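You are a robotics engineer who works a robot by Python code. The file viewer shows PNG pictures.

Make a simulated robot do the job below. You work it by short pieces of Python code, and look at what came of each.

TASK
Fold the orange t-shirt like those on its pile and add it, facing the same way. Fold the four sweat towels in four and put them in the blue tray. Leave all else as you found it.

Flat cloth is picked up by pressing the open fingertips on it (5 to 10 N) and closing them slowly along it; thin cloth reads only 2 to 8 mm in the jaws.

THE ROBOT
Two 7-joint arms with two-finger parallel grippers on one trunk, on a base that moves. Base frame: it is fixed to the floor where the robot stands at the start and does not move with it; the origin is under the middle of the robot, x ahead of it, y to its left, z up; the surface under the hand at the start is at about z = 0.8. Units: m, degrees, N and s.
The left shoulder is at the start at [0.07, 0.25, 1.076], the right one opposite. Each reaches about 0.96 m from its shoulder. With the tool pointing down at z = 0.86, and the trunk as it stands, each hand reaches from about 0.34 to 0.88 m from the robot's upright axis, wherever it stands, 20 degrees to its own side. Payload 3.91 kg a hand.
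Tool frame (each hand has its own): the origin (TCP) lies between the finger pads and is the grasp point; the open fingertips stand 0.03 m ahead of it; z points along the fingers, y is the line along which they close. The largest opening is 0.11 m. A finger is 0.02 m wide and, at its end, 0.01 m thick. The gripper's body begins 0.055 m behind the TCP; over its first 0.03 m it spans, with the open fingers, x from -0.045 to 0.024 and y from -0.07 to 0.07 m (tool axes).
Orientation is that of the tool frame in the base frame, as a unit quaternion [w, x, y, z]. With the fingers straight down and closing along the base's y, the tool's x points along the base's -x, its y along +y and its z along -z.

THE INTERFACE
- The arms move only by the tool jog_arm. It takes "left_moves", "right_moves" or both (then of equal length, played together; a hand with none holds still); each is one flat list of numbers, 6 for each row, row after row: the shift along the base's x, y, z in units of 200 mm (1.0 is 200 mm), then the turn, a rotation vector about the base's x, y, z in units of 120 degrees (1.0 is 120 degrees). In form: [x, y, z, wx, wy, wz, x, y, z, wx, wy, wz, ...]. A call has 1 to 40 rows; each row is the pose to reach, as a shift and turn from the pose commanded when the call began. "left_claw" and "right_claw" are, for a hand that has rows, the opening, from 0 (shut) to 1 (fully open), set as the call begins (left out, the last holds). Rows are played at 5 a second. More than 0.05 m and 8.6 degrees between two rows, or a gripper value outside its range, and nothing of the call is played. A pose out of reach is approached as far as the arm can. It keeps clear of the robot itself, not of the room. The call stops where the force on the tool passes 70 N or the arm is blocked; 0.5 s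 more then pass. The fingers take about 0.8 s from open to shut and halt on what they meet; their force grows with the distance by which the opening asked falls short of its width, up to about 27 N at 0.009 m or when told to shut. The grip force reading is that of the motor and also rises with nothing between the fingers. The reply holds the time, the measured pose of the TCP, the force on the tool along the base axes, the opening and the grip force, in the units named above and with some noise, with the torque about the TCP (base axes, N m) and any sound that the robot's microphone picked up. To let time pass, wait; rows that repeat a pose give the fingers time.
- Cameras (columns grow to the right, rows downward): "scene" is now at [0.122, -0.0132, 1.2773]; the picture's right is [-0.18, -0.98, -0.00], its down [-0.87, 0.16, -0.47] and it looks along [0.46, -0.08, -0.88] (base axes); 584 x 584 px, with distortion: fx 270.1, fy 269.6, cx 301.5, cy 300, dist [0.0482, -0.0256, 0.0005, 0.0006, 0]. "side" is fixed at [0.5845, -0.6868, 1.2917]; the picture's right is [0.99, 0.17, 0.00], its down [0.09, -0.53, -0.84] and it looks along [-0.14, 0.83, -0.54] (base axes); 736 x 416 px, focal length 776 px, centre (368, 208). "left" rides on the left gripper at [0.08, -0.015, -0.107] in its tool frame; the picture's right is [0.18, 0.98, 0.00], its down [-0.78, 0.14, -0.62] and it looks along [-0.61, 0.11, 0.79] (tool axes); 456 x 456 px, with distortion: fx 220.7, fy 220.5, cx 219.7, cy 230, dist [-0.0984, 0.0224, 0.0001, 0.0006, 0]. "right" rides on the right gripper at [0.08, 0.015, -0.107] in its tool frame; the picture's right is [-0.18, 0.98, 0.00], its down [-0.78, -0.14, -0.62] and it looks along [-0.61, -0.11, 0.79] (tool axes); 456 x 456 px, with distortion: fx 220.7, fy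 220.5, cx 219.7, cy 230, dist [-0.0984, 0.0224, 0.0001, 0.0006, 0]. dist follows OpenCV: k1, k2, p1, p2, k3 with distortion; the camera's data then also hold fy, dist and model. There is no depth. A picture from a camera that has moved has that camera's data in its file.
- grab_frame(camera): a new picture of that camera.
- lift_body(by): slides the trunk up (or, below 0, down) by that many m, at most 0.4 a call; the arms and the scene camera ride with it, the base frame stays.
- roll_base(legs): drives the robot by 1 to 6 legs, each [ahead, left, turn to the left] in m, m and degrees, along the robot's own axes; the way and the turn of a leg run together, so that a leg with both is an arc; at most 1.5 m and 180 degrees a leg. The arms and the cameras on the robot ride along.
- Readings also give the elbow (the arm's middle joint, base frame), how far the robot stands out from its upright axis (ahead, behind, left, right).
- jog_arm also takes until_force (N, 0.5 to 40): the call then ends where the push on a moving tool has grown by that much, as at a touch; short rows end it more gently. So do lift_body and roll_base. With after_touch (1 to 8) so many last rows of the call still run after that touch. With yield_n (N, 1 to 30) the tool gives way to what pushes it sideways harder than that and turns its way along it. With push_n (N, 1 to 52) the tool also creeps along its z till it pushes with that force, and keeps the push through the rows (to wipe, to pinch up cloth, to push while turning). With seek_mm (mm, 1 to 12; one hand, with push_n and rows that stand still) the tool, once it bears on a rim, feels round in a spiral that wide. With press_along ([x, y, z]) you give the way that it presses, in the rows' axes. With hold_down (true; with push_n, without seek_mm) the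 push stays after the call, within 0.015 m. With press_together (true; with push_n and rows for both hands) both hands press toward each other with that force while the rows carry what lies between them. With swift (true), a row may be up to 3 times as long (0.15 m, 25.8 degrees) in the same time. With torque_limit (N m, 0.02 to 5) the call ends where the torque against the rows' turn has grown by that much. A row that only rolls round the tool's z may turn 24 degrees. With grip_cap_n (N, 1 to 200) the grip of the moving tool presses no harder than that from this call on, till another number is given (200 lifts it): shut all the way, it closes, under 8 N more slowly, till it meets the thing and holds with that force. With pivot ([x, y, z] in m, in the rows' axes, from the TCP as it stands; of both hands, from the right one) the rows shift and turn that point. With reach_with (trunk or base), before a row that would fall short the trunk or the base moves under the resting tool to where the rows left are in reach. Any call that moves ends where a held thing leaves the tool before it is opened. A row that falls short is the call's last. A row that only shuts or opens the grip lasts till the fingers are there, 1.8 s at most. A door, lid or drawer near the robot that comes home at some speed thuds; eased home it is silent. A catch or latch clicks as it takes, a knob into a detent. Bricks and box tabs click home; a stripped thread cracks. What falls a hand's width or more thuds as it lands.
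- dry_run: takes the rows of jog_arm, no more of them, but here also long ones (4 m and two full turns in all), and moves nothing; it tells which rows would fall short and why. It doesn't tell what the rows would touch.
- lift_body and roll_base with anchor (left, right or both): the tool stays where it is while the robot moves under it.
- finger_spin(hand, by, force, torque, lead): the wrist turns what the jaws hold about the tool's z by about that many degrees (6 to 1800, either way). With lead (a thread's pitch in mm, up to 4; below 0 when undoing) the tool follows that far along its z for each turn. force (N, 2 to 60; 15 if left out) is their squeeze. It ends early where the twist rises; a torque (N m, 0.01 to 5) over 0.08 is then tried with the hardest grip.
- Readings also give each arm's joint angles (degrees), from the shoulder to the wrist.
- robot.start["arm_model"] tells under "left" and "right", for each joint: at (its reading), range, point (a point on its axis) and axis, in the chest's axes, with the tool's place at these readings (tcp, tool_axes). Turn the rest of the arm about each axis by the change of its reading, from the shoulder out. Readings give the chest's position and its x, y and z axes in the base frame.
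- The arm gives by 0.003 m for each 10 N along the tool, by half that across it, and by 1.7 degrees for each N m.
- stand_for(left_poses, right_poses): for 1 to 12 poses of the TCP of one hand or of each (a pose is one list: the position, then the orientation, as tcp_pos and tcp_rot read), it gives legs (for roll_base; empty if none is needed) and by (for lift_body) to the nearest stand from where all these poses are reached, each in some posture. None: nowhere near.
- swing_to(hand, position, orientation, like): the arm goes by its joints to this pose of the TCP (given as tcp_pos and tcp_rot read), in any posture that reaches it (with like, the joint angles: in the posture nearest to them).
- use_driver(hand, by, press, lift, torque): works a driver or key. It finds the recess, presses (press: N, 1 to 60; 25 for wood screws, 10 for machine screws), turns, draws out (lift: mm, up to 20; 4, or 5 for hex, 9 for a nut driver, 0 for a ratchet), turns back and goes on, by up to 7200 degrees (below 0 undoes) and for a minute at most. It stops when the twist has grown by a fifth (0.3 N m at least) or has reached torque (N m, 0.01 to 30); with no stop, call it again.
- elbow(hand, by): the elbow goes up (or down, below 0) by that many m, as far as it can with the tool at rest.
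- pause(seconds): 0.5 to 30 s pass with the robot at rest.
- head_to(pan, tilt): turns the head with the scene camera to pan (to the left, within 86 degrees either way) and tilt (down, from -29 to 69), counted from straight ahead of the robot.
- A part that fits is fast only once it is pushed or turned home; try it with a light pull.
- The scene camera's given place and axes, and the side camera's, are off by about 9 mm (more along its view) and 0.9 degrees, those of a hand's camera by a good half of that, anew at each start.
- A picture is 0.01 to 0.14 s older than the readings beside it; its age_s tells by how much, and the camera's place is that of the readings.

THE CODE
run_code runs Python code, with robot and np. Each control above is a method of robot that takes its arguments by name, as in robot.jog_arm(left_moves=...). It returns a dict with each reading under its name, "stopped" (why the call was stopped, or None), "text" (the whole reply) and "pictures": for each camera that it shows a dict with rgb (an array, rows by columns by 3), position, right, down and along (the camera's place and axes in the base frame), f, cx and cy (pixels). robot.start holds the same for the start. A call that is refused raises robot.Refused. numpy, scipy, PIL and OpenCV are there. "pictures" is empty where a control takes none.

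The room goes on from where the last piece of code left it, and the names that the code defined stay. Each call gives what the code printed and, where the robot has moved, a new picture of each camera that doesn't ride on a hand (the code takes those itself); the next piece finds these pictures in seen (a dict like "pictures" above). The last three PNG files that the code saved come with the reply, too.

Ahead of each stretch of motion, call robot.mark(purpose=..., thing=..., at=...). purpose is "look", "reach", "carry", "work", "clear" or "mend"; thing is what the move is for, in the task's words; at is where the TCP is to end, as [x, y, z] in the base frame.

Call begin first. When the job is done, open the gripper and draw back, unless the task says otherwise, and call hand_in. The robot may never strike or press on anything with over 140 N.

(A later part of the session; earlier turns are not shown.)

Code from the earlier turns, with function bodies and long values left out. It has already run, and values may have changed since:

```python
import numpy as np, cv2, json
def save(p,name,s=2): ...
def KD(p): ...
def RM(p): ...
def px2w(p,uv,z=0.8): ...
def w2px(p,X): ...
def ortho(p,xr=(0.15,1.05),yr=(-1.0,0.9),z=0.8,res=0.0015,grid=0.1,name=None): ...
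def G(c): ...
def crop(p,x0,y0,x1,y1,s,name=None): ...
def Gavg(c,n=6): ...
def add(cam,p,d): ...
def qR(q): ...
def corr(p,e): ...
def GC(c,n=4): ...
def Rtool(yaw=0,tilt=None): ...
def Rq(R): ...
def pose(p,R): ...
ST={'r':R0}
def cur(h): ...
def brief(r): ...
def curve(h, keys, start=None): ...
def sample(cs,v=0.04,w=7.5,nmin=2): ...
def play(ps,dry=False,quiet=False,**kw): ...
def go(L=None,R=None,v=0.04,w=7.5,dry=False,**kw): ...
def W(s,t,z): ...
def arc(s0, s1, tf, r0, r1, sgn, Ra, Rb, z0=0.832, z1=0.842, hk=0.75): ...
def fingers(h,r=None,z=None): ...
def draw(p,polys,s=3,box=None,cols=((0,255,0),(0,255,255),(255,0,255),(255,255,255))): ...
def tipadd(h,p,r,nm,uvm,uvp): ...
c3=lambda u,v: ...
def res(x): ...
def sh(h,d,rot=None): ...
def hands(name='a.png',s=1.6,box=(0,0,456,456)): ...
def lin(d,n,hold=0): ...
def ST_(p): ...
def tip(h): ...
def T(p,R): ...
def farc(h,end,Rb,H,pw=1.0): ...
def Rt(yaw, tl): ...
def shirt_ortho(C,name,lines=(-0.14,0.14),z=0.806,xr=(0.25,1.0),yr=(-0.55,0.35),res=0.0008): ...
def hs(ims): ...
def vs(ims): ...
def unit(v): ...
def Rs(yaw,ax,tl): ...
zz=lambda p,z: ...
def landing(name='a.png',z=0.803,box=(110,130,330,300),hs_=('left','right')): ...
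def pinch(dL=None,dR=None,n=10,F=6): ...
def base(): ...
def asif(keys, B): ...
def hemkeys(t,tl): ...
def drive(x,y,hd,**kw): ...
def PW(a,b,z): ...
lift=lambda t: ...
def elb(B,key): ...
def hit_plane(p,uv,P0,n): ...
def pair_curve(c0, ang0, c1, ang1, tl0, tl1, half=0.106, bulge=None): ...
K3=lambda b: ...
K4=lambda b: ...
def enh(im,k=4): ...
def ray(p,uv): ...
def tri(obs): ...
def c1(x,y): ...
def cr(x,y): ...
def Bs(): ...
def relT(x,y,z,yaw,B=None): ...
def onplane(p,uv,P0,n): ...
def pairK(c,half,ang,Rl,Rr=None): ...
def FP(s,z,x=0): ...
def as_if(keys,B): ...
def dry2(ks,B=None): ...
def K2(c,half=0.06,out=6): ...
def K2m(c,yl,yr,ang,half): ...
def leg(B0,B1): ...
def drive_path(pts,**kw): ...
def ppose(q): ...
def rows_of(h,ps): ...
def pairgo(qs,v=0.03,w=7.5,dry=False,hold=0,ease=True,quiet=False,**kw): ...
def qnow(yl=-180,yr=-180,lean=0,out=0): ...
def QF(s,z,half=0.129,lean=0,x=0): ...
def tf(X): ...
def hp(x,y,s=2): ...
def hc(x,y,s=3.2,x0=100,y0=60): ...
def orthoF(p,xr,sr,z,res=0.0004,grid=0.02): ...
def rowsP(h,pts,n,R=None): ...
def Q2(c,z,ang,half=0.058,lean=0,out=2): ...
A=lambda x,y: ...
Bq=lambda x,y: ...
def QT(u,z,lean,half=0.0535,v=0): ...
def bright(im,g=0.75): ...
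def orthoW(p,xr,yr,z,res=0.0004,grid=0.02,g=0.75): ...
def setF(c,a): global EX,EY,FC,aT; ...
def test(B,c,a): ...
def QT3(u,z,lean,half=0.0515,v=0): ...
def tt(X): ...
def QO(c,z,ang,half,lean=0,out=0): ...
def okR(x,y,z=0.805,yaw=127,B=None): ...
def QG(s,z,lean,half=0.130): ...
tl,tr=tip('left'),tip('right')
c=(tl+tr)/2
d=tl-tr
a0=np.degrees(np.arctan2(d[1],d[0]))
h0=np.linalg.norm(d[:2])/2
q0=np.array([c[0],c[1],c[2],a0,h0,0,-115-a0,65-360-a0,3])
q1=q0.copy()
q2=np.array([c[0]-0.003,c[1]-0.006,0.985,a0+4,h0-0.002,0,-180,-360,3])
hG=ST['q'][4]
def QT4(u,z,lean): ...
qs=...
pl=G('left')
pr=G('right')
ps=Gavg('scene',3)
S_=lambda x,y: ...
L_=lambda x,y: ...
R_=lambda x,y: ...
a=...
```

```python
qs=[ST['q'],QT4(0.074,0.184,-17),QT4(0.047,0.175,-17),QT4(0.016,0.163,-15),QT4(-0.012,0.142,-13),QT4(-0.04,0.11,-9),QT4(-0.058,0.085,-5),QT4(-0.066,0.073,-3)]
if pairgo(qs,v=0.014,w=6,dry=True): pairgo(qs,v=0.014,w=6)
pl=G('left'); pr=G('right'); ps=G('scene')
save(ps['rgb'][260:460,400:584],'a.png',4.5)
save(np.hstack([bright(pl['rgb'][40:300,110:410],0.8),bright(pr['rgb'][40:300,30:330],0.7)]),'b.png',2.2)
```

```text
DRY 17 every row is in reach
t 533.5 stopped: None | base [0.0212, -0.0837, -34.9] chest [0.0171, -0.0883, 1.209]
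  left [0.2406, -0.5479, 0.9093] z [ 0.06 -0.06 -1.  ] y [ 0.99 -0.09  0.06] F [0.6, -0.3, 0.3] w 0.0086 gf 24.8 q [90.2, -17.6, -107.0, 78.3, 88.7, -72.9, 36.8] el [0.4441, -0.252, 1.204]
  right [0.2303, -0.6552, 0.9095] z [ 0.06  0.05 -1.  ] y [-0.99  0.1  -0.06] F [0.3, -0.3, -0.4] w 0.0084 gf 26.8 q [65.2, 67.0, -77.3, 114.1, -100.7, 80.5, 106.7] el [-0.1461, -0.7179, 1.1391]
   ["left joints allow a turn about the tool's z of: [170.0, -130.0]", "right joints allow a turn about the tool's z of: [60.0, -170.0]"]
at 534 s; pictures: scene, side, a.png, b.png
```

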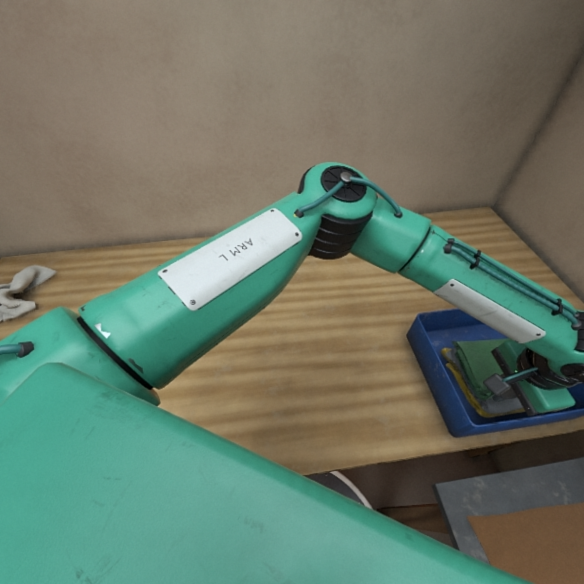

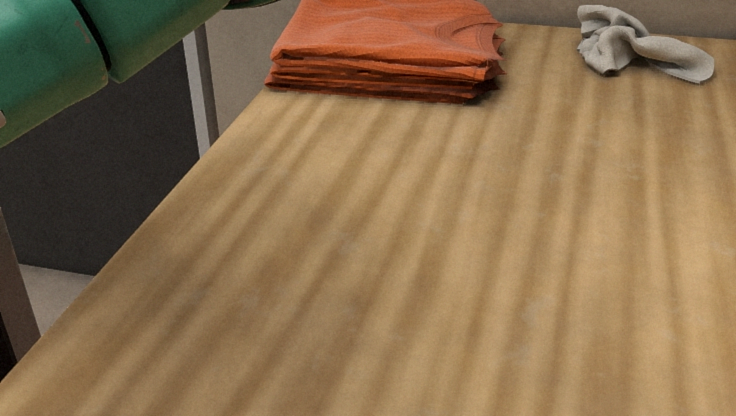

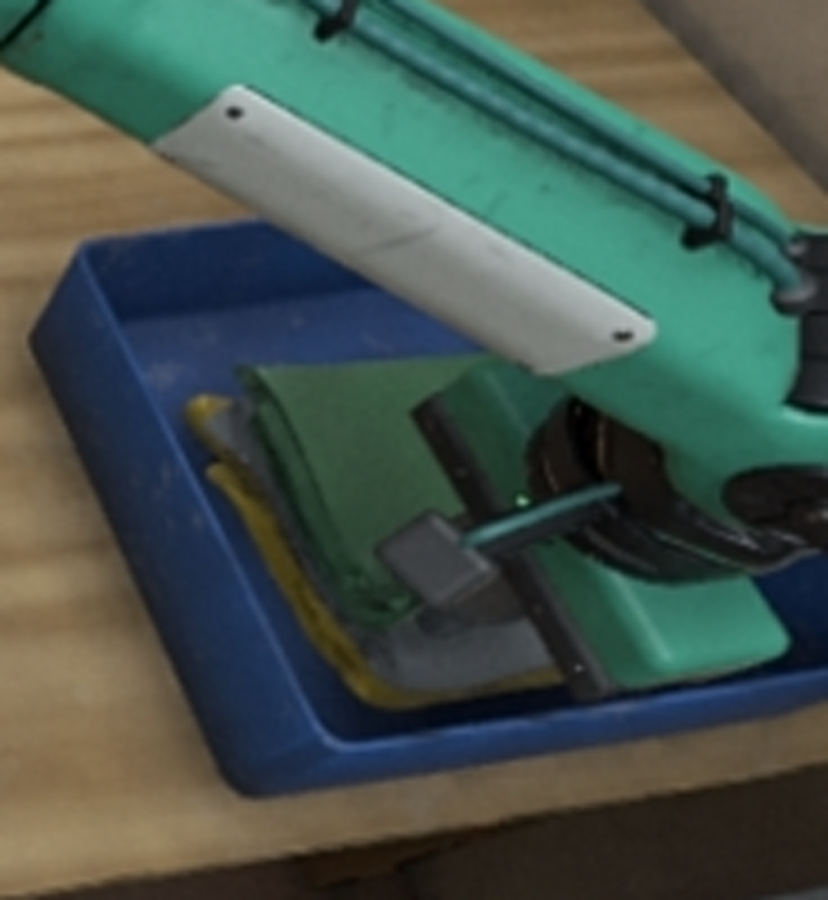

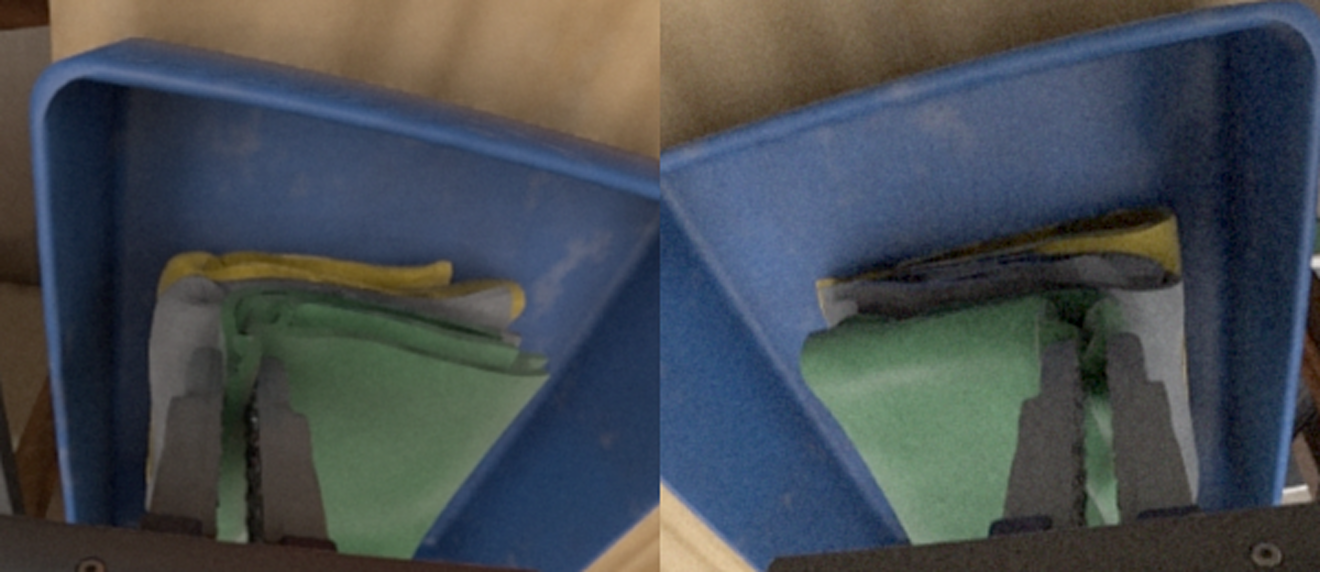

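```python
qs=[ST['q'],QT4(-0.072,0.074,-2),QT4(-0.080,0.083,0),QT4(-0.080,0.106,0)]
robot.mark(purpose='clear',thing='green sweat towel',at=[float(x) for x in ppose(QT4(-0.07,0.18,0))[1][0]])
pairgo(qs,v=0.007,w=6,left_claw=0.3,right_claw=0.3)
pl=G('left'); pr=G('right'); ps=Gavg('scene',6); sd=Gavg('side',8)
save(np.hstack([bright(pl['rgb'][40:300,110:410],0.8),bright(pr['rgb'][40:300,30:330],0.7)]),'a.png',2.2)
save(sd['rgb'][0:110,560:736],'b.png',6.5)
save(ps['rgb'][250:340,0:80],'c.png',9)
```

```text
t 535.3 stopped: None | base [0.0212, -0.0837, -34.9] chest [0.0176, -0.0882, 1.2094]
  left [0.2287, -0.5463, 0.9423] z [-0.   -0.05 -1.  ] y [ 1.  -0.1  0. ] F [0.2, 0.1, -0.2] w 0.0325 gf 0.0 q [92.0, -16.9, -103.5, 79.4, 92.7, -74.3, 35.7] el [0.448, -0.2489, 1.217]
  right [0.2183, -0.6539, 0.9425] z [ 0.01  0.05 -1.  ] y [-1.    0.09 -0.  ] F [0.1, -0.6, -0.7] w 0.0334 gf 0.1 q [68.0, 67.8, -75.8, 115.7, -97.3, 87.0, 106.8] el [-0.1491, -0.7191, 1.1499]
   ["left joints allow a turn about the tool's z of: [170.0, -130.0]", "right joints allow a turn about the tool's z of: [60.0, -170.0]"]
at 535 s; pictures: scene, side, a.png, b.png, c.png
```

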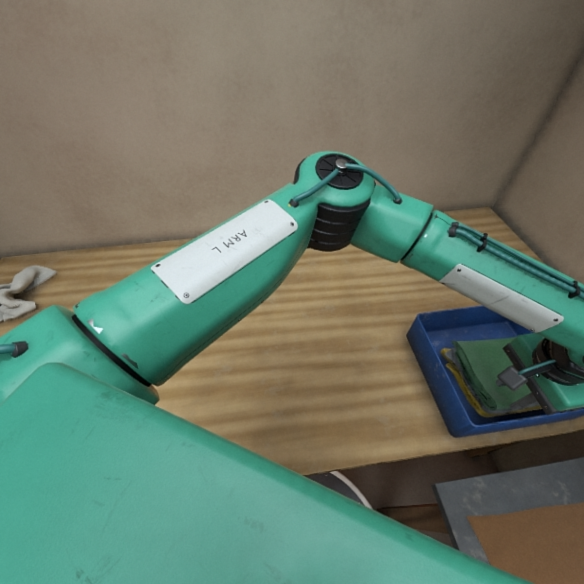

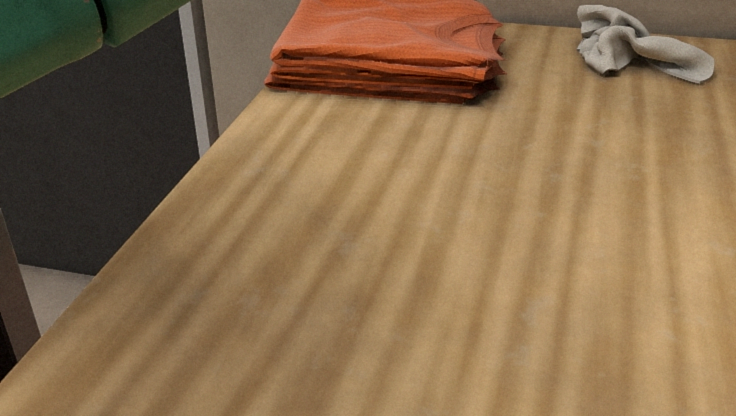

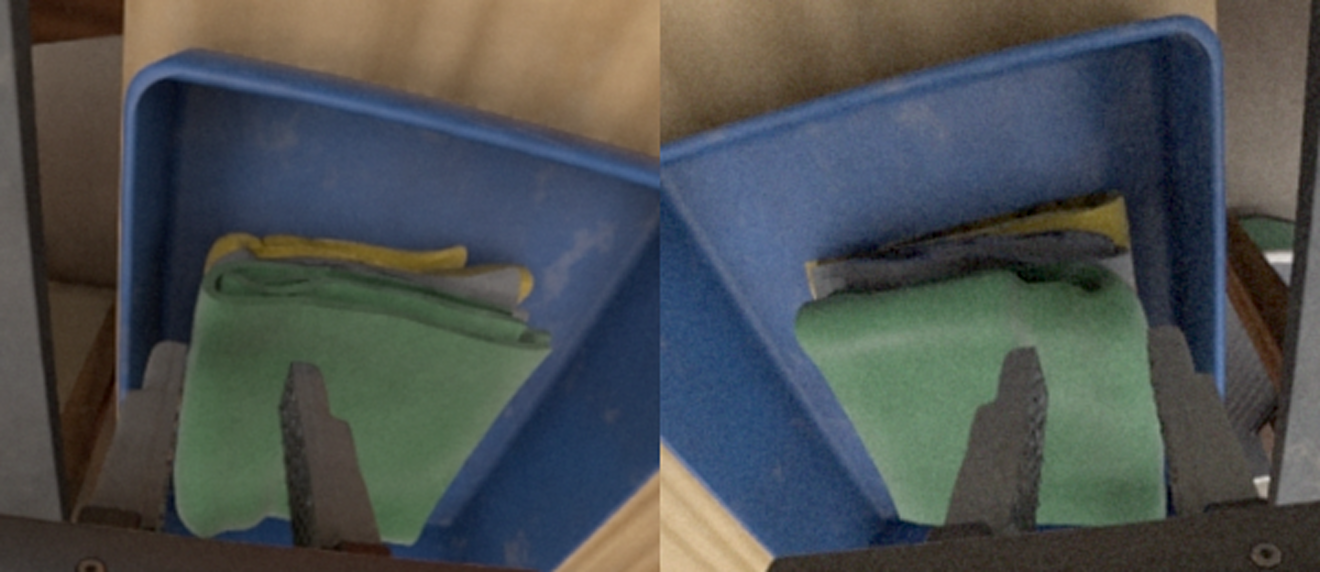

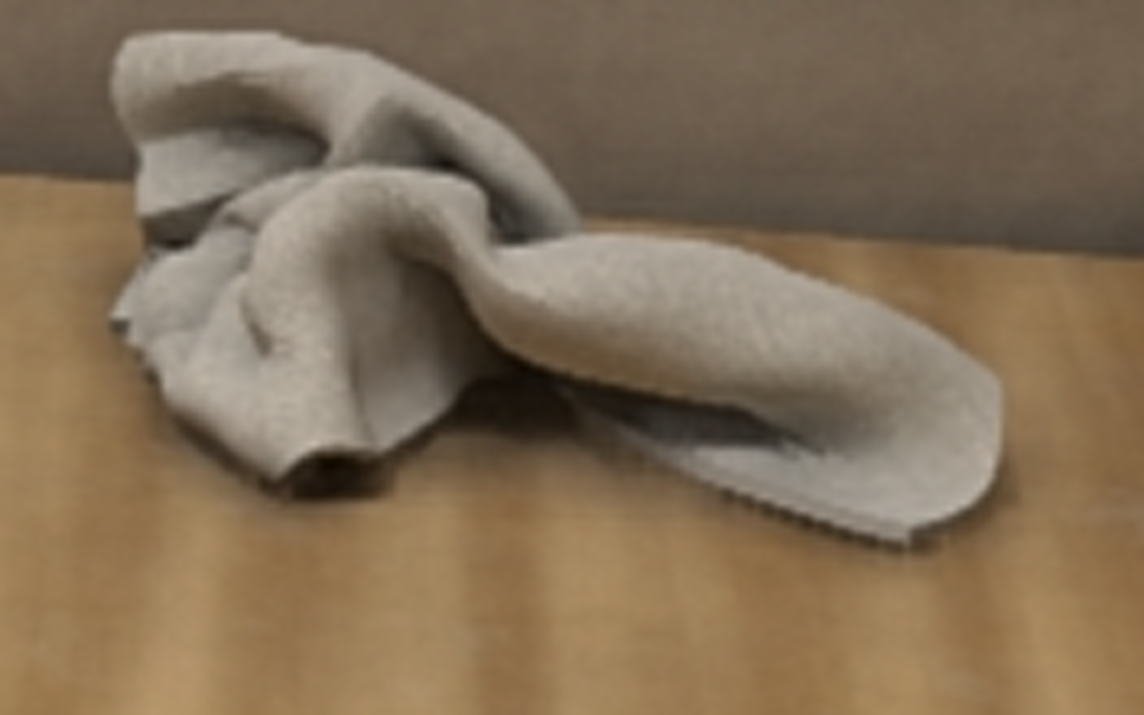

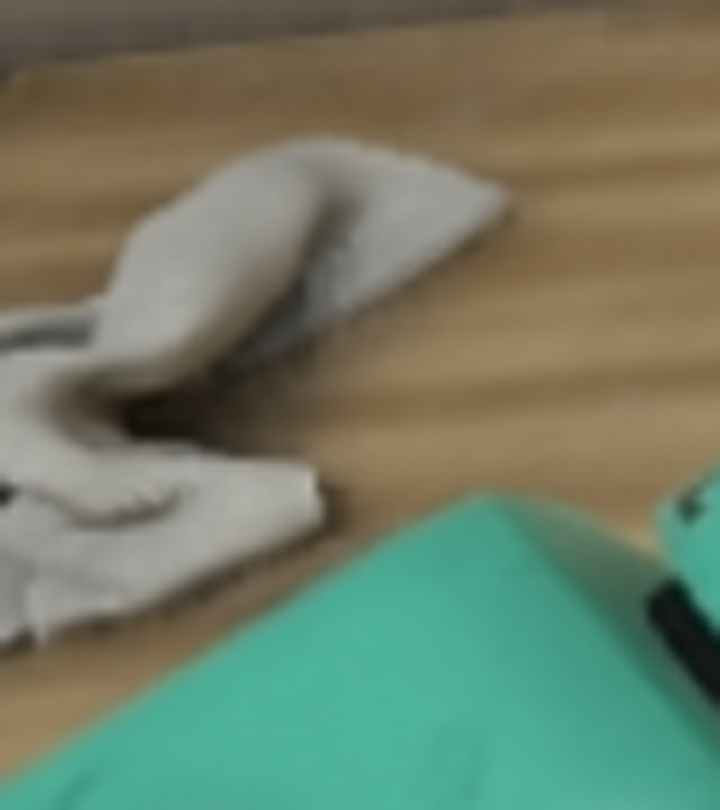

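```python
Rw=T([0.285,-0.66,1.025],Rt(110,0))
def okL(x,y,z=0.807,yaw=60,tilt=0,B=None,say=False):
    K=[T([0.36,-0.43,1.03],Rt(-75,0)),T([0.6,-0.1,1.02],Rt(-10,0)),T([x-0.03,y-0.05,z+0.1],Rt(yaw,tilt)),T([x,y,z],Rt(yaw,tilt))]
    if B is not None: K=K[:2]+as_if(K[2:],B)
    r=robot.dry_run(left_moves=rows_of('left',K),right_moves=rows_of('right',[Rw]*4))
    if say: print(r['text'])
    return 'every row' in r['text']
okL(0.905,0.505,say=True)
for x in (0.92,0.88,0.84,0.80,0.76,0.72):
    print(x,''.join('#' if okL(x,y) else '.' for y in np.arange(0.70,0.39,-0.05)))
for B in ([0.0212,-0.0836,-45],[0.0212,-0.0836,-25],[0.0212,-0.0836,-10],[0.03,-0.02,-35],[0.04,0.02,-30],[0.06,-0.03,-35]): print(B,okL(0.905,0.505,B=B))
save(hs([orthoW(ps,(0.68,1.0),(0.42,0.78),0.81,0.0006),orthoW(sd,(0.68,1.0),(0.42,0.82),0.81,0.0006)]),'a.png',1)
```

```text
left hand would fall short: row 4 (row 4: the arm is stretched; short by 0.096 m and 0.0 degrees; no clear posture reaches the last pose from here; it does with the base 0.141 m ahead and 0.141 to the left; with reach_with the robot looks for a place from which the rows are in reach)
0.92 .......
0.88 ......#
0.84 ....###
0.8 ...####
0.76 ...####
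0.72 ..#####
[0.0212, -0.0836, -45] False
[0.0212, -0.0836, -25] False
[0.0212, -0.0836, -10] False
[0.03, -0.02, -35] False
[0.04, 0.02, -30] True
[0.06, -0.03, -35] True
at 535 s; pictures: scene, side, a.png
```

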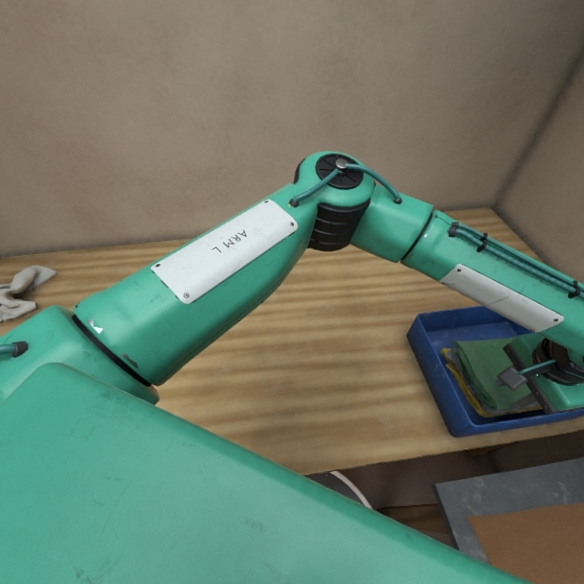

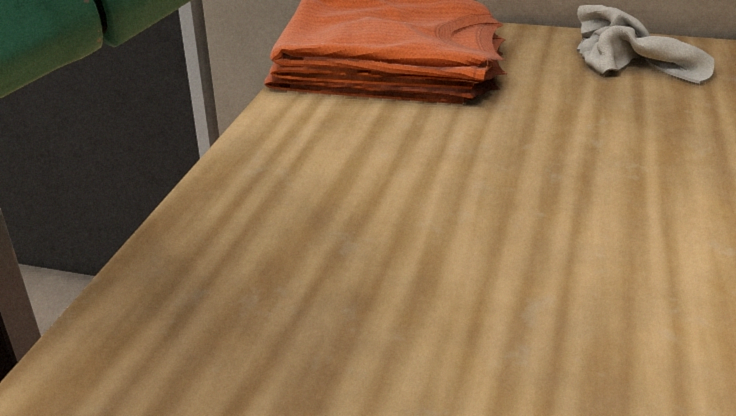

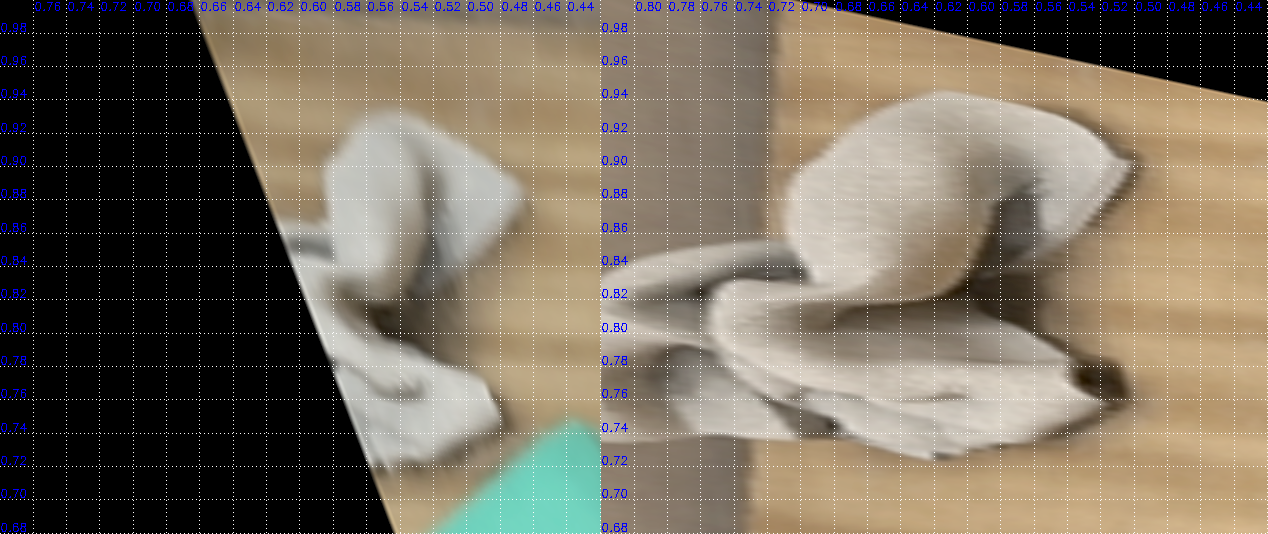

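```python
for yaw,tl in ((50,-20),(50,-25),(50,-30),(40,-25),(40,-30)):
    print(yaw,tl,okL(0.905,0.51,yaw=yaw,tilt=tl),okL(0.92,0.52,yaw=yaw,tilt=tl), Rt(yaw,tl).apply([0,0,1]).round(2))
La,Ra=ppose(QT4(-0.07,0.18,0))
Lk=[La,T([0.37,-0.42,1.04],Rt(-75,0)),T([0.60,-0.08,1.03],Rt(-25,-3)),T([0.78,0.30,0.97],Rt(25,-15)),T([0.865,0.46,0.90],Rt(45,-24))]
Rk=[Ra,T([0.25,-0.66,1.01],Rt(90,0)),T([0.27,-0.66,1.02],Rt(100,0)),T([0.28,-0.66,1.025],Rt(108,0)),T([0.285,-0.66,1.025],Rt(112,0))]
r=go(Lk,Rk,v=0.045,w=8,dry=True)
```

```text
50 -20 True False [ 0.22  0.26 -0.94]
50 -25 True True [ 0.27  0.32 -0.91]
50 -30 True True [ 0.32  0.38 -0.87]
40 -25 True True [ 0.32  0.27 -0.91]
40 -30 True True [ 0.38  0.32 -0.87]
DRY 32 every row is in reach
at 535 s; pictures: scene, side
```

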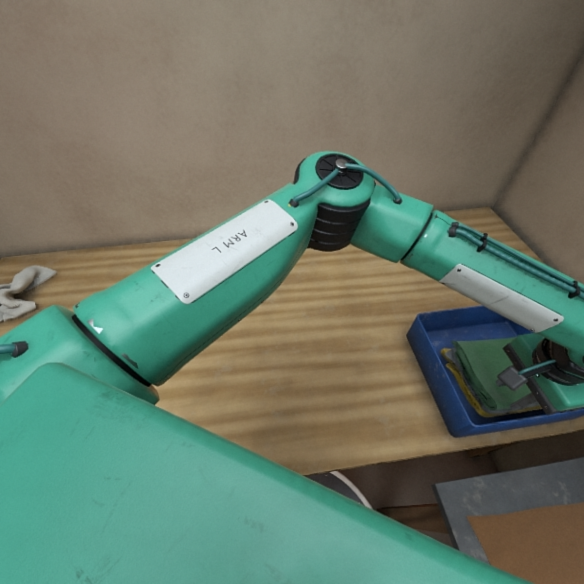

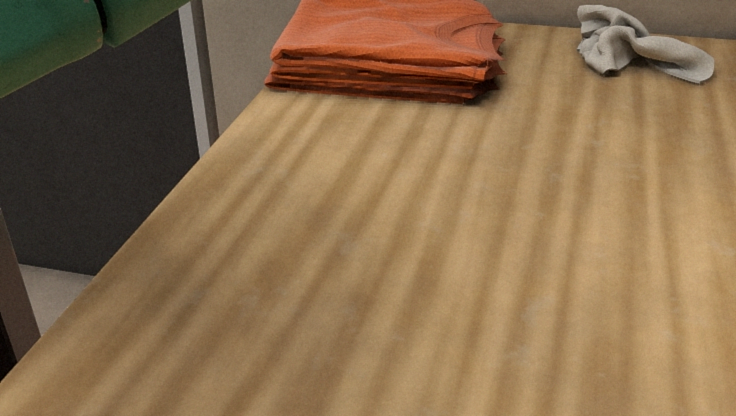

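```python
robot.mark(purpose='reach',thing='white sweat towel',at=[0.895,0.497,0.835])
r=go(Lk,Rk,v=0.045,w=8,left_claw=0.1)
pl=Gavg('left',4); ps=Gavg('scene',3)
save(bright(pl['rgb'],0.9),'a.png',2)
save(orthoW(pl,(0.72,1.0),(0.40,0.70),0.808,0.00035),'b.png',1)
pr=Gavg('right',3); save(bright(pr['rgb'],0.7),'c.png',1.6)
```

```text
t 542.8 stopped: None | base [0.0212, -0.0836, -34.9] chest [0.018, -0.0863, 1.2092]
  left [0.857, 0.4506, 0.9269] z [ 0.29  0.29 -0.91] y [-0.71  0.71  0.  ] F [0.3, -0.1, 0.2] w 0.0105 gf 0.0 q [101.3, 93.6, -118.3, 64.6, 75.4, -60.0, 58.7] el [0.4429, 0.4091, 1.1979]
  right [0.2849, -0.6601, 1.0539] z [-0. -0. -1.] y [-0.93 -0.37  0.  ] F [-0.1, -0.5, -0.6] w 0.0334 gf 0.1 q [80.8, 58.0, -72.8, 108.3, -92.0, 100.5, 82.6] el [-0.0738, -0.7299, 1.178]
   ["left joints allow a turn about the tool's z of: [230.0, -110.0]", "right joints allow a turn about the tool's z of: [90.0, -250.0]"]
at 543 s; pictures: scene, side, a.png, b.png, c.png
```

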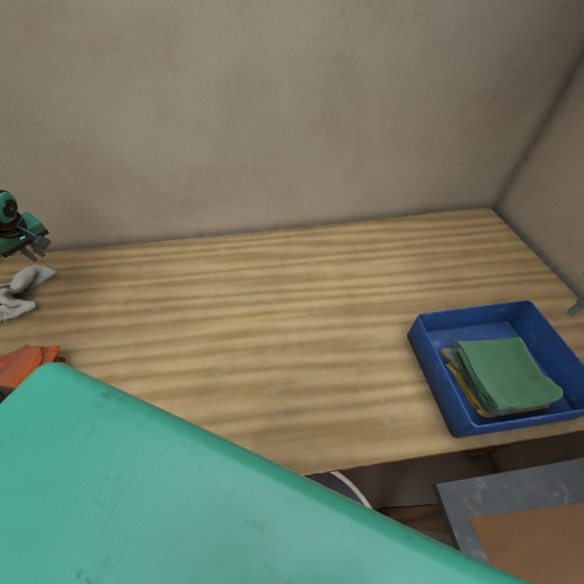

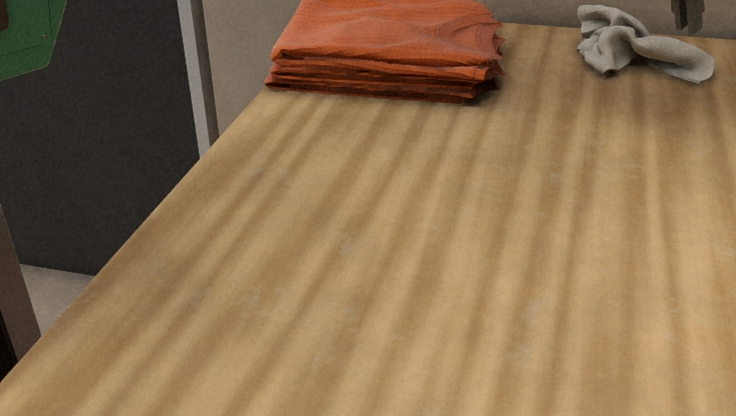

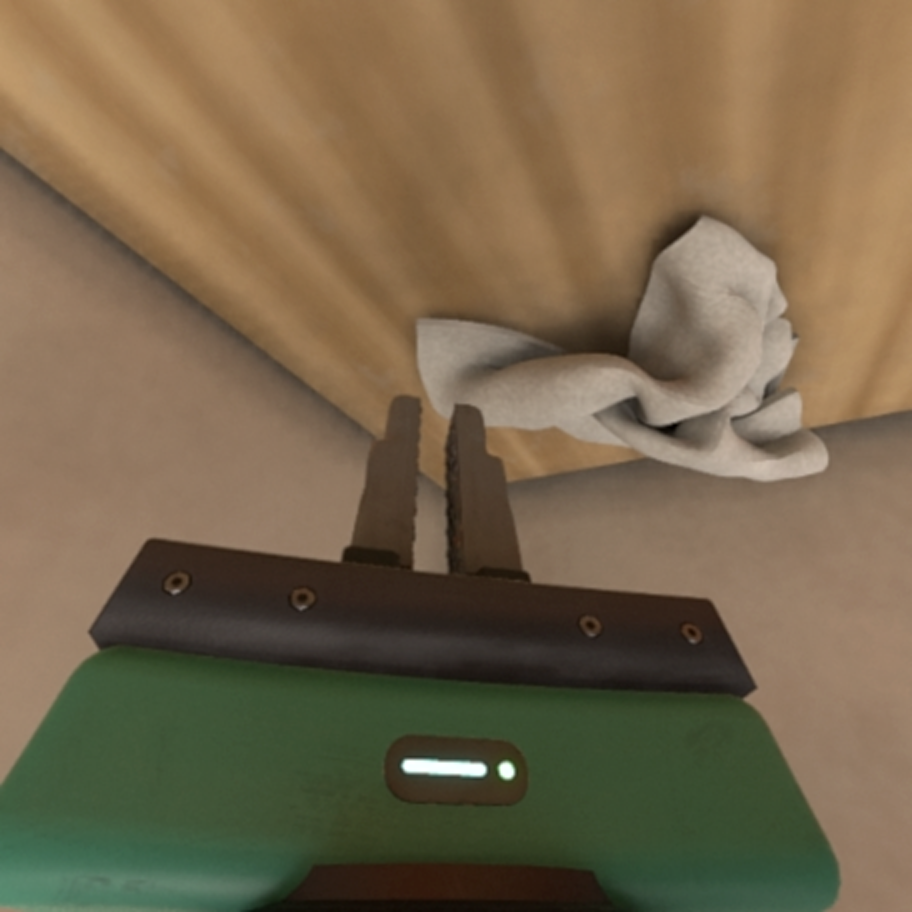

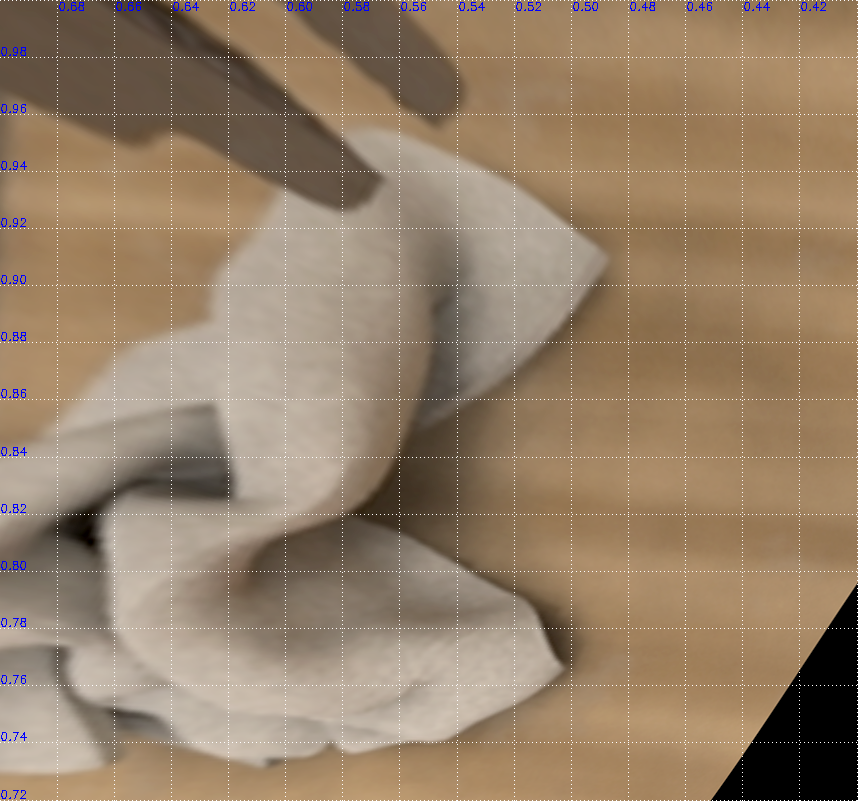

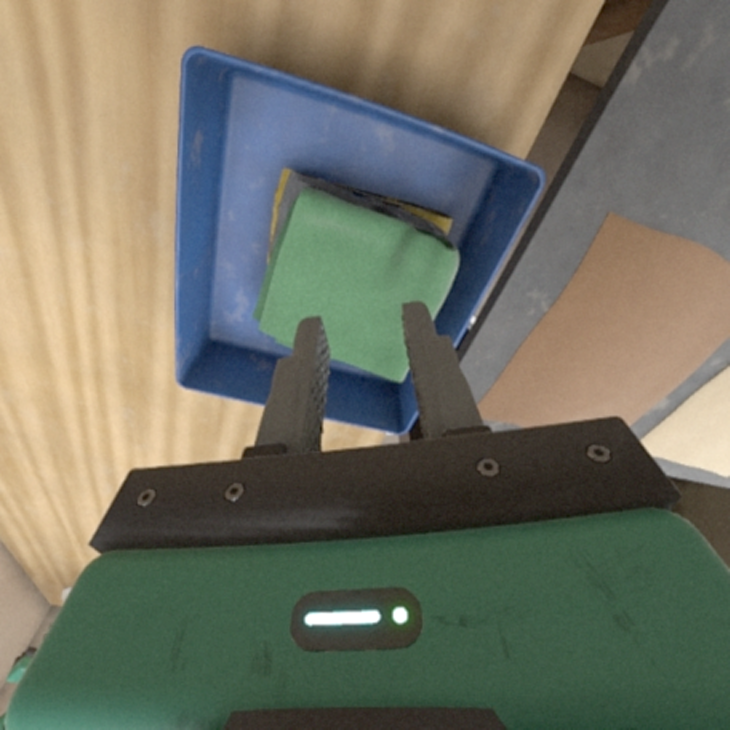

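```python
robot.mark(purpose='reach',thing='white sweat towel',at=[0.901,0.508,0.84])
K=[T([0.895,0.497,0.85],Rt(50,-25)),T([0.908,0.518,0.816],Rt(52,-25))]
r=go(K,None,v=0.025,dry=True)
if 'every row' in r['text']:
    r=go(K,None,v=0.025)
    r=robot.jog_arm(left_moves=lin([0,0,0],4),push_n=3); ST['r']=r; brief(r)
pl=Gavg('left',3); sd=Gavg('side',3)
save(bright(pl['rgb'][40:330,60:456],0.9),'a.png',2.5); save(bright(sd['rgb'][0:120,540:736],0.8),'b.png',5)
```

```text
DRY 7 every row is in reach
t 544.5 stopped: None | base [0.0212, -0.0836, -34.9] chest [0.0183, -0.0863, 1.2092]
  left [0.8991, 0.5084, 0.8424] z [ 0.26  0.33 -0.91] y [-0.78  0.62 -0.01] F [0.4, -0.2, 0.2] w 0.0105 gf 0.0 q [73.3, 74.3, -122.3, 29.2, 114.3, -44.7, 43.9] el [0.531, 0.323, 1.1628]
  right [0.285, -0.66, 1.054] z [-0. -0. -1.] y [-0.93 -0.37  0.  ] F [0.0, -1.0, -0.7] w 0.0334 gf 0.1 q [80.8, 58.0, -72.8, 108.4, -92.0, 100.5, 82.6] el [-0.0738, -0.7299, 1.178]
   ["left joints allow a turn about the tool's z of: [210.0, -130.0]"]
t 545.7 stopped: None | base [0.0212, -0.0837, -34.9] chest [0.0184, -0.0864, 1.2092]
  left [0.9002, 0.5086, 0.839] z [ 0.26  0.33 -0.91] y [-0.78  0.62 -0.  ] F [0.5, -0.3, 0.3] w 0.0107 gf 0.0 q [71.9, 73.6, -121.7, 27.7, 115.7, -44.6, 42.9] el [0.533, 0.3199, 1.158]
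  right [0.2851, -0.6601, 1.0539] z [-0. -0. -1.] y [-0.93 -0.37  0.  ] F [0.0, -0.6, -0.7] w 0.0334 gf 0.1 q [80.8, 58.0, -72.8, 108.4, -92.0, 100.5, 82.6] el [-0.0738, -0.7299, 1.178]
   ["left joints allow a turn about the tool's z of: [210.0, -130.0]"]
at 546 s; pictures: scene, side, a.png, b.png
```

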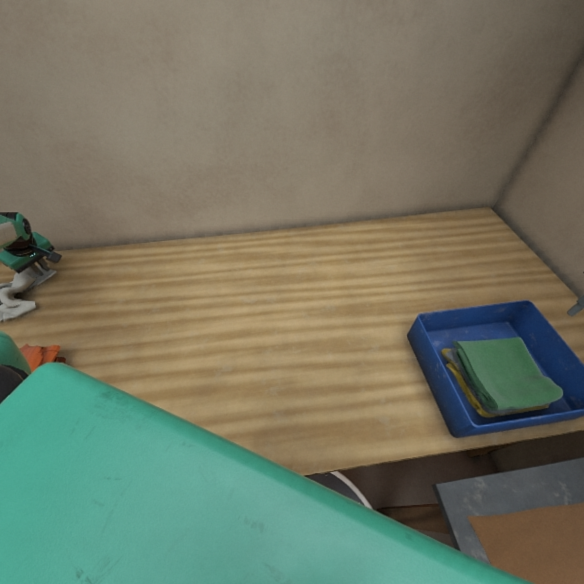

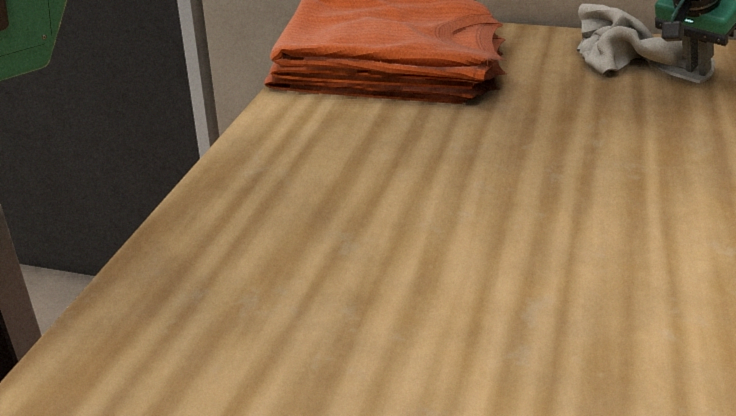

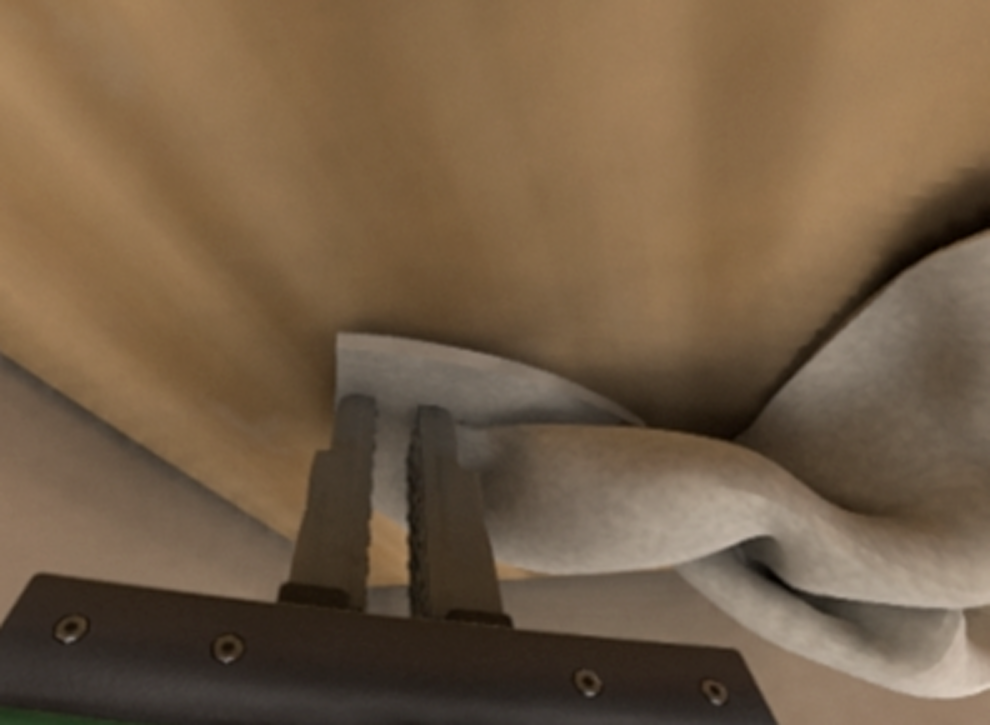

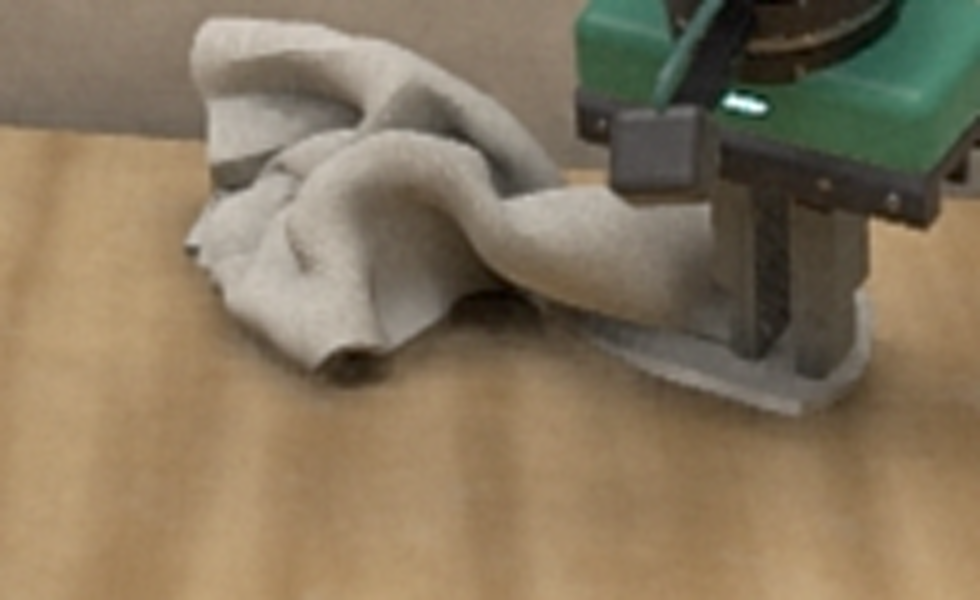

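```python
r=robot.jog_arm(left_moves=lin([-0.003,-0.003,-0.007],4),until_force=2.5); ST['r']=r; brief(r); print(tip('left'))
```

```text
t 547.1 stopped: stopped in row 4 (left hand): the force on the tool changed by as much as was asked; the commanded pose now lies on the row's line, as far along as the tool got | base [0.0212, -0.0837, -34.9] chest [0.0181, -0.0865, 1.2092]
  left [0.8988, 0.5076, 0.8368] z [ 0.26  0.33 -0.91] y [-0.78  0.62 -0.  ] F [0.4, -0.5, 1.9] w 0.0105 gf 0.0 q [71.8, 73.8, -121.7, 28.6, 115.0, -44.3, 43.7] el [0.532, 0.321, 1.1591]
  right [0.2848, -0.6603, 1.0538] z [-0. -0. -1.] y [-0.93 -0.37  0.  ] F [-0.2, -0.8, -0.5] w 0.0334 gf 0.0 q [80.8, 58.0, -72.8, 108.4, -92.0, 100.5, 82.6] el [-0.0738, -0.7299, 1.178]
   ["left joints allow a turn about the tool's z of: [210.0, -130.0]", "stopped in row 4 (left hand): the force on the tool changed by as much as was asked; the commanded pose now lies on the row's line, as far along as the tool got"]
[0.90665132 0.5174595  0.80957598]
at 547 s; pictures: scene, side
```

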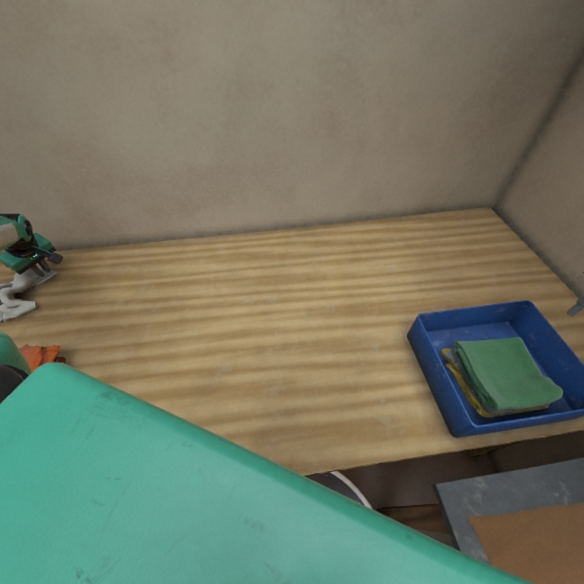

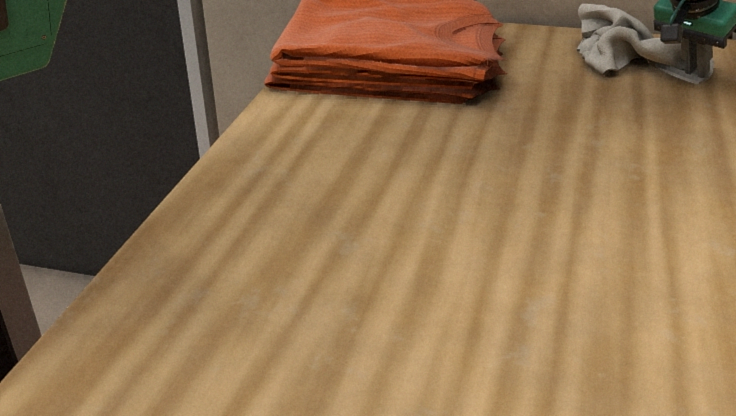

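```python
robot.mark(purpose='work',thing='white sweat towel',at=[0.73,0.02,0.837])
K=[T([0.868,0.43,0.8085],Rt(54,-20)),T([0.80,0.26,0.808],Rt(58,-8)),T([0.735,0.03,0.8075],Rt(62,0))]
r=go(K,None,v=0.02,dry=True)
if 'every row' in r['text']: r=go(K,None,v=0.02,push_n=3.5)
sd=Gavg('side',3); ps=Gavg('scene',6); pl=Gavg('left',3)
save(bright(ps['rgb'][200:400,0:280],0.9),'a.png',3.8)
save(bright(pl['rgb'][100:330,40:420],0.8),'b.png',2.5)
```

```text
DRY 28 every row is in reach
t 553.2 stopped: None | base [0.0212, -0.0837, -34.9] chest [0.0179, -0.0866, 1.2092]
  left [0.7369, 0.0327, 0.8373] z [-0.    0.01 -1.  ] y [-0.89  0.46  0.  ] F [1.0, 1.6, 3.7] w 0.0105 gf 0.2 q [83.0, 72.5, -108.7, 94.8, 85.2, -65.2, 121.4] el [0.5449, 0.308, 1.1849]
  right [0.2846, -0.6602, 1.0542] z [-0. -0. -1.] y [-0.93 -0.37  0.  ] F [0.2, -0.9, -0.3] w 0.0334 gf 0.0 q [80.8, 58.0, -72.8, 108.4, -91.9, 100.5, 82.6] el [-0.0738, -0.7299, 1.178]
   ["left joints allow a turn about the tool's z of: [290.0, -50.0]"]
at 553 s; pictures: scene, side, a.png, b.png
```

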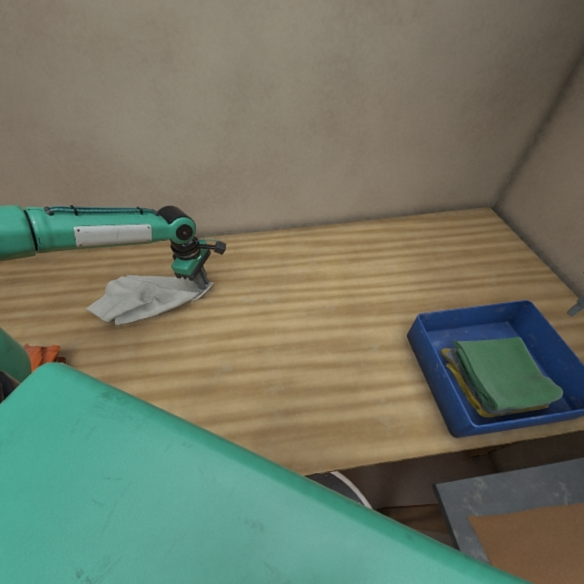

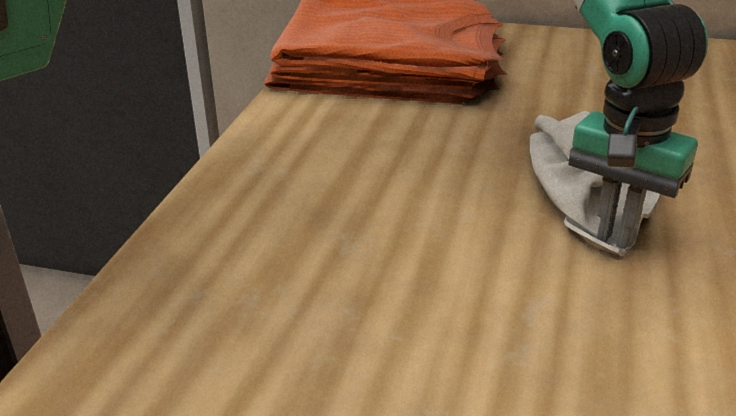

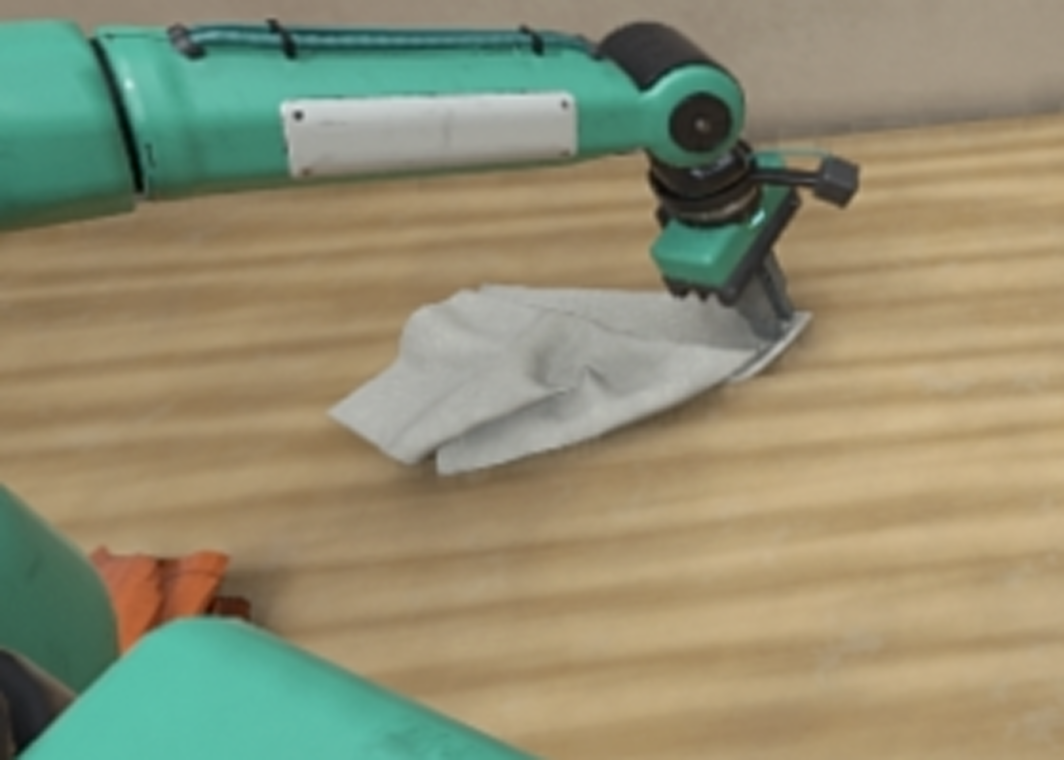

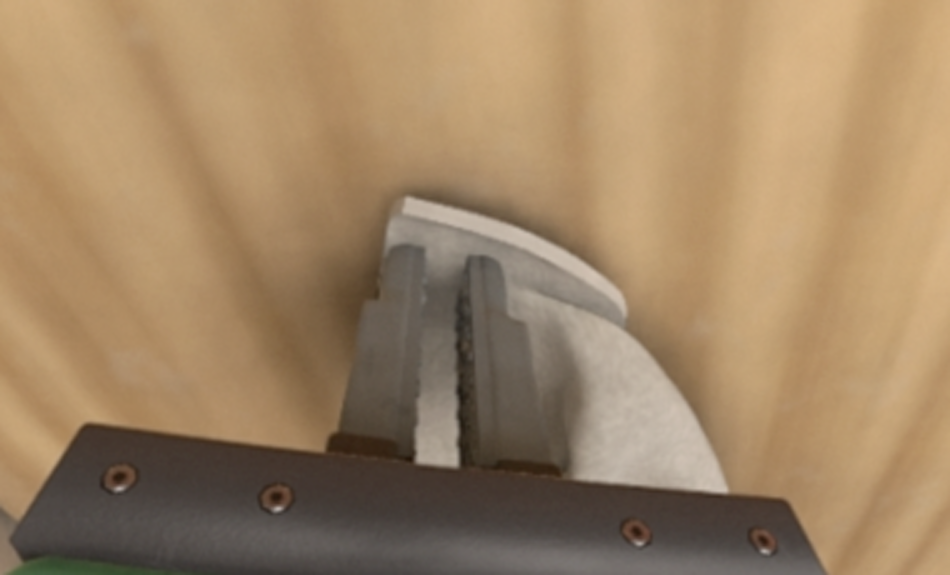

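```python
ps=Gavg('scene',12); sd=Gavg('side',10)
def enh(im,lo=None,hi=None):
    im=im.astype(np.float32); lo=np.percentile(im,1) if lo is None else lo; hi=np.percentile(im,99.7) if hi is None else hi
    return np.clip((im-lo)/(hi-lo)*255,0,255).astype(np.uint8)
save(enh(orthoW(ps,(0.62,0.90),(-0.03,0.42),0.812,0.0004,g=1.2)),'a.png',1)
save(enh(sd['rgb'][100:270,515:680]),'b.png',6)
save(enh(ps['rgb'][262:335,78:225]),'c.png',8)
```

```text
at 553 s; pictures: a.png, b.png, c.png
```

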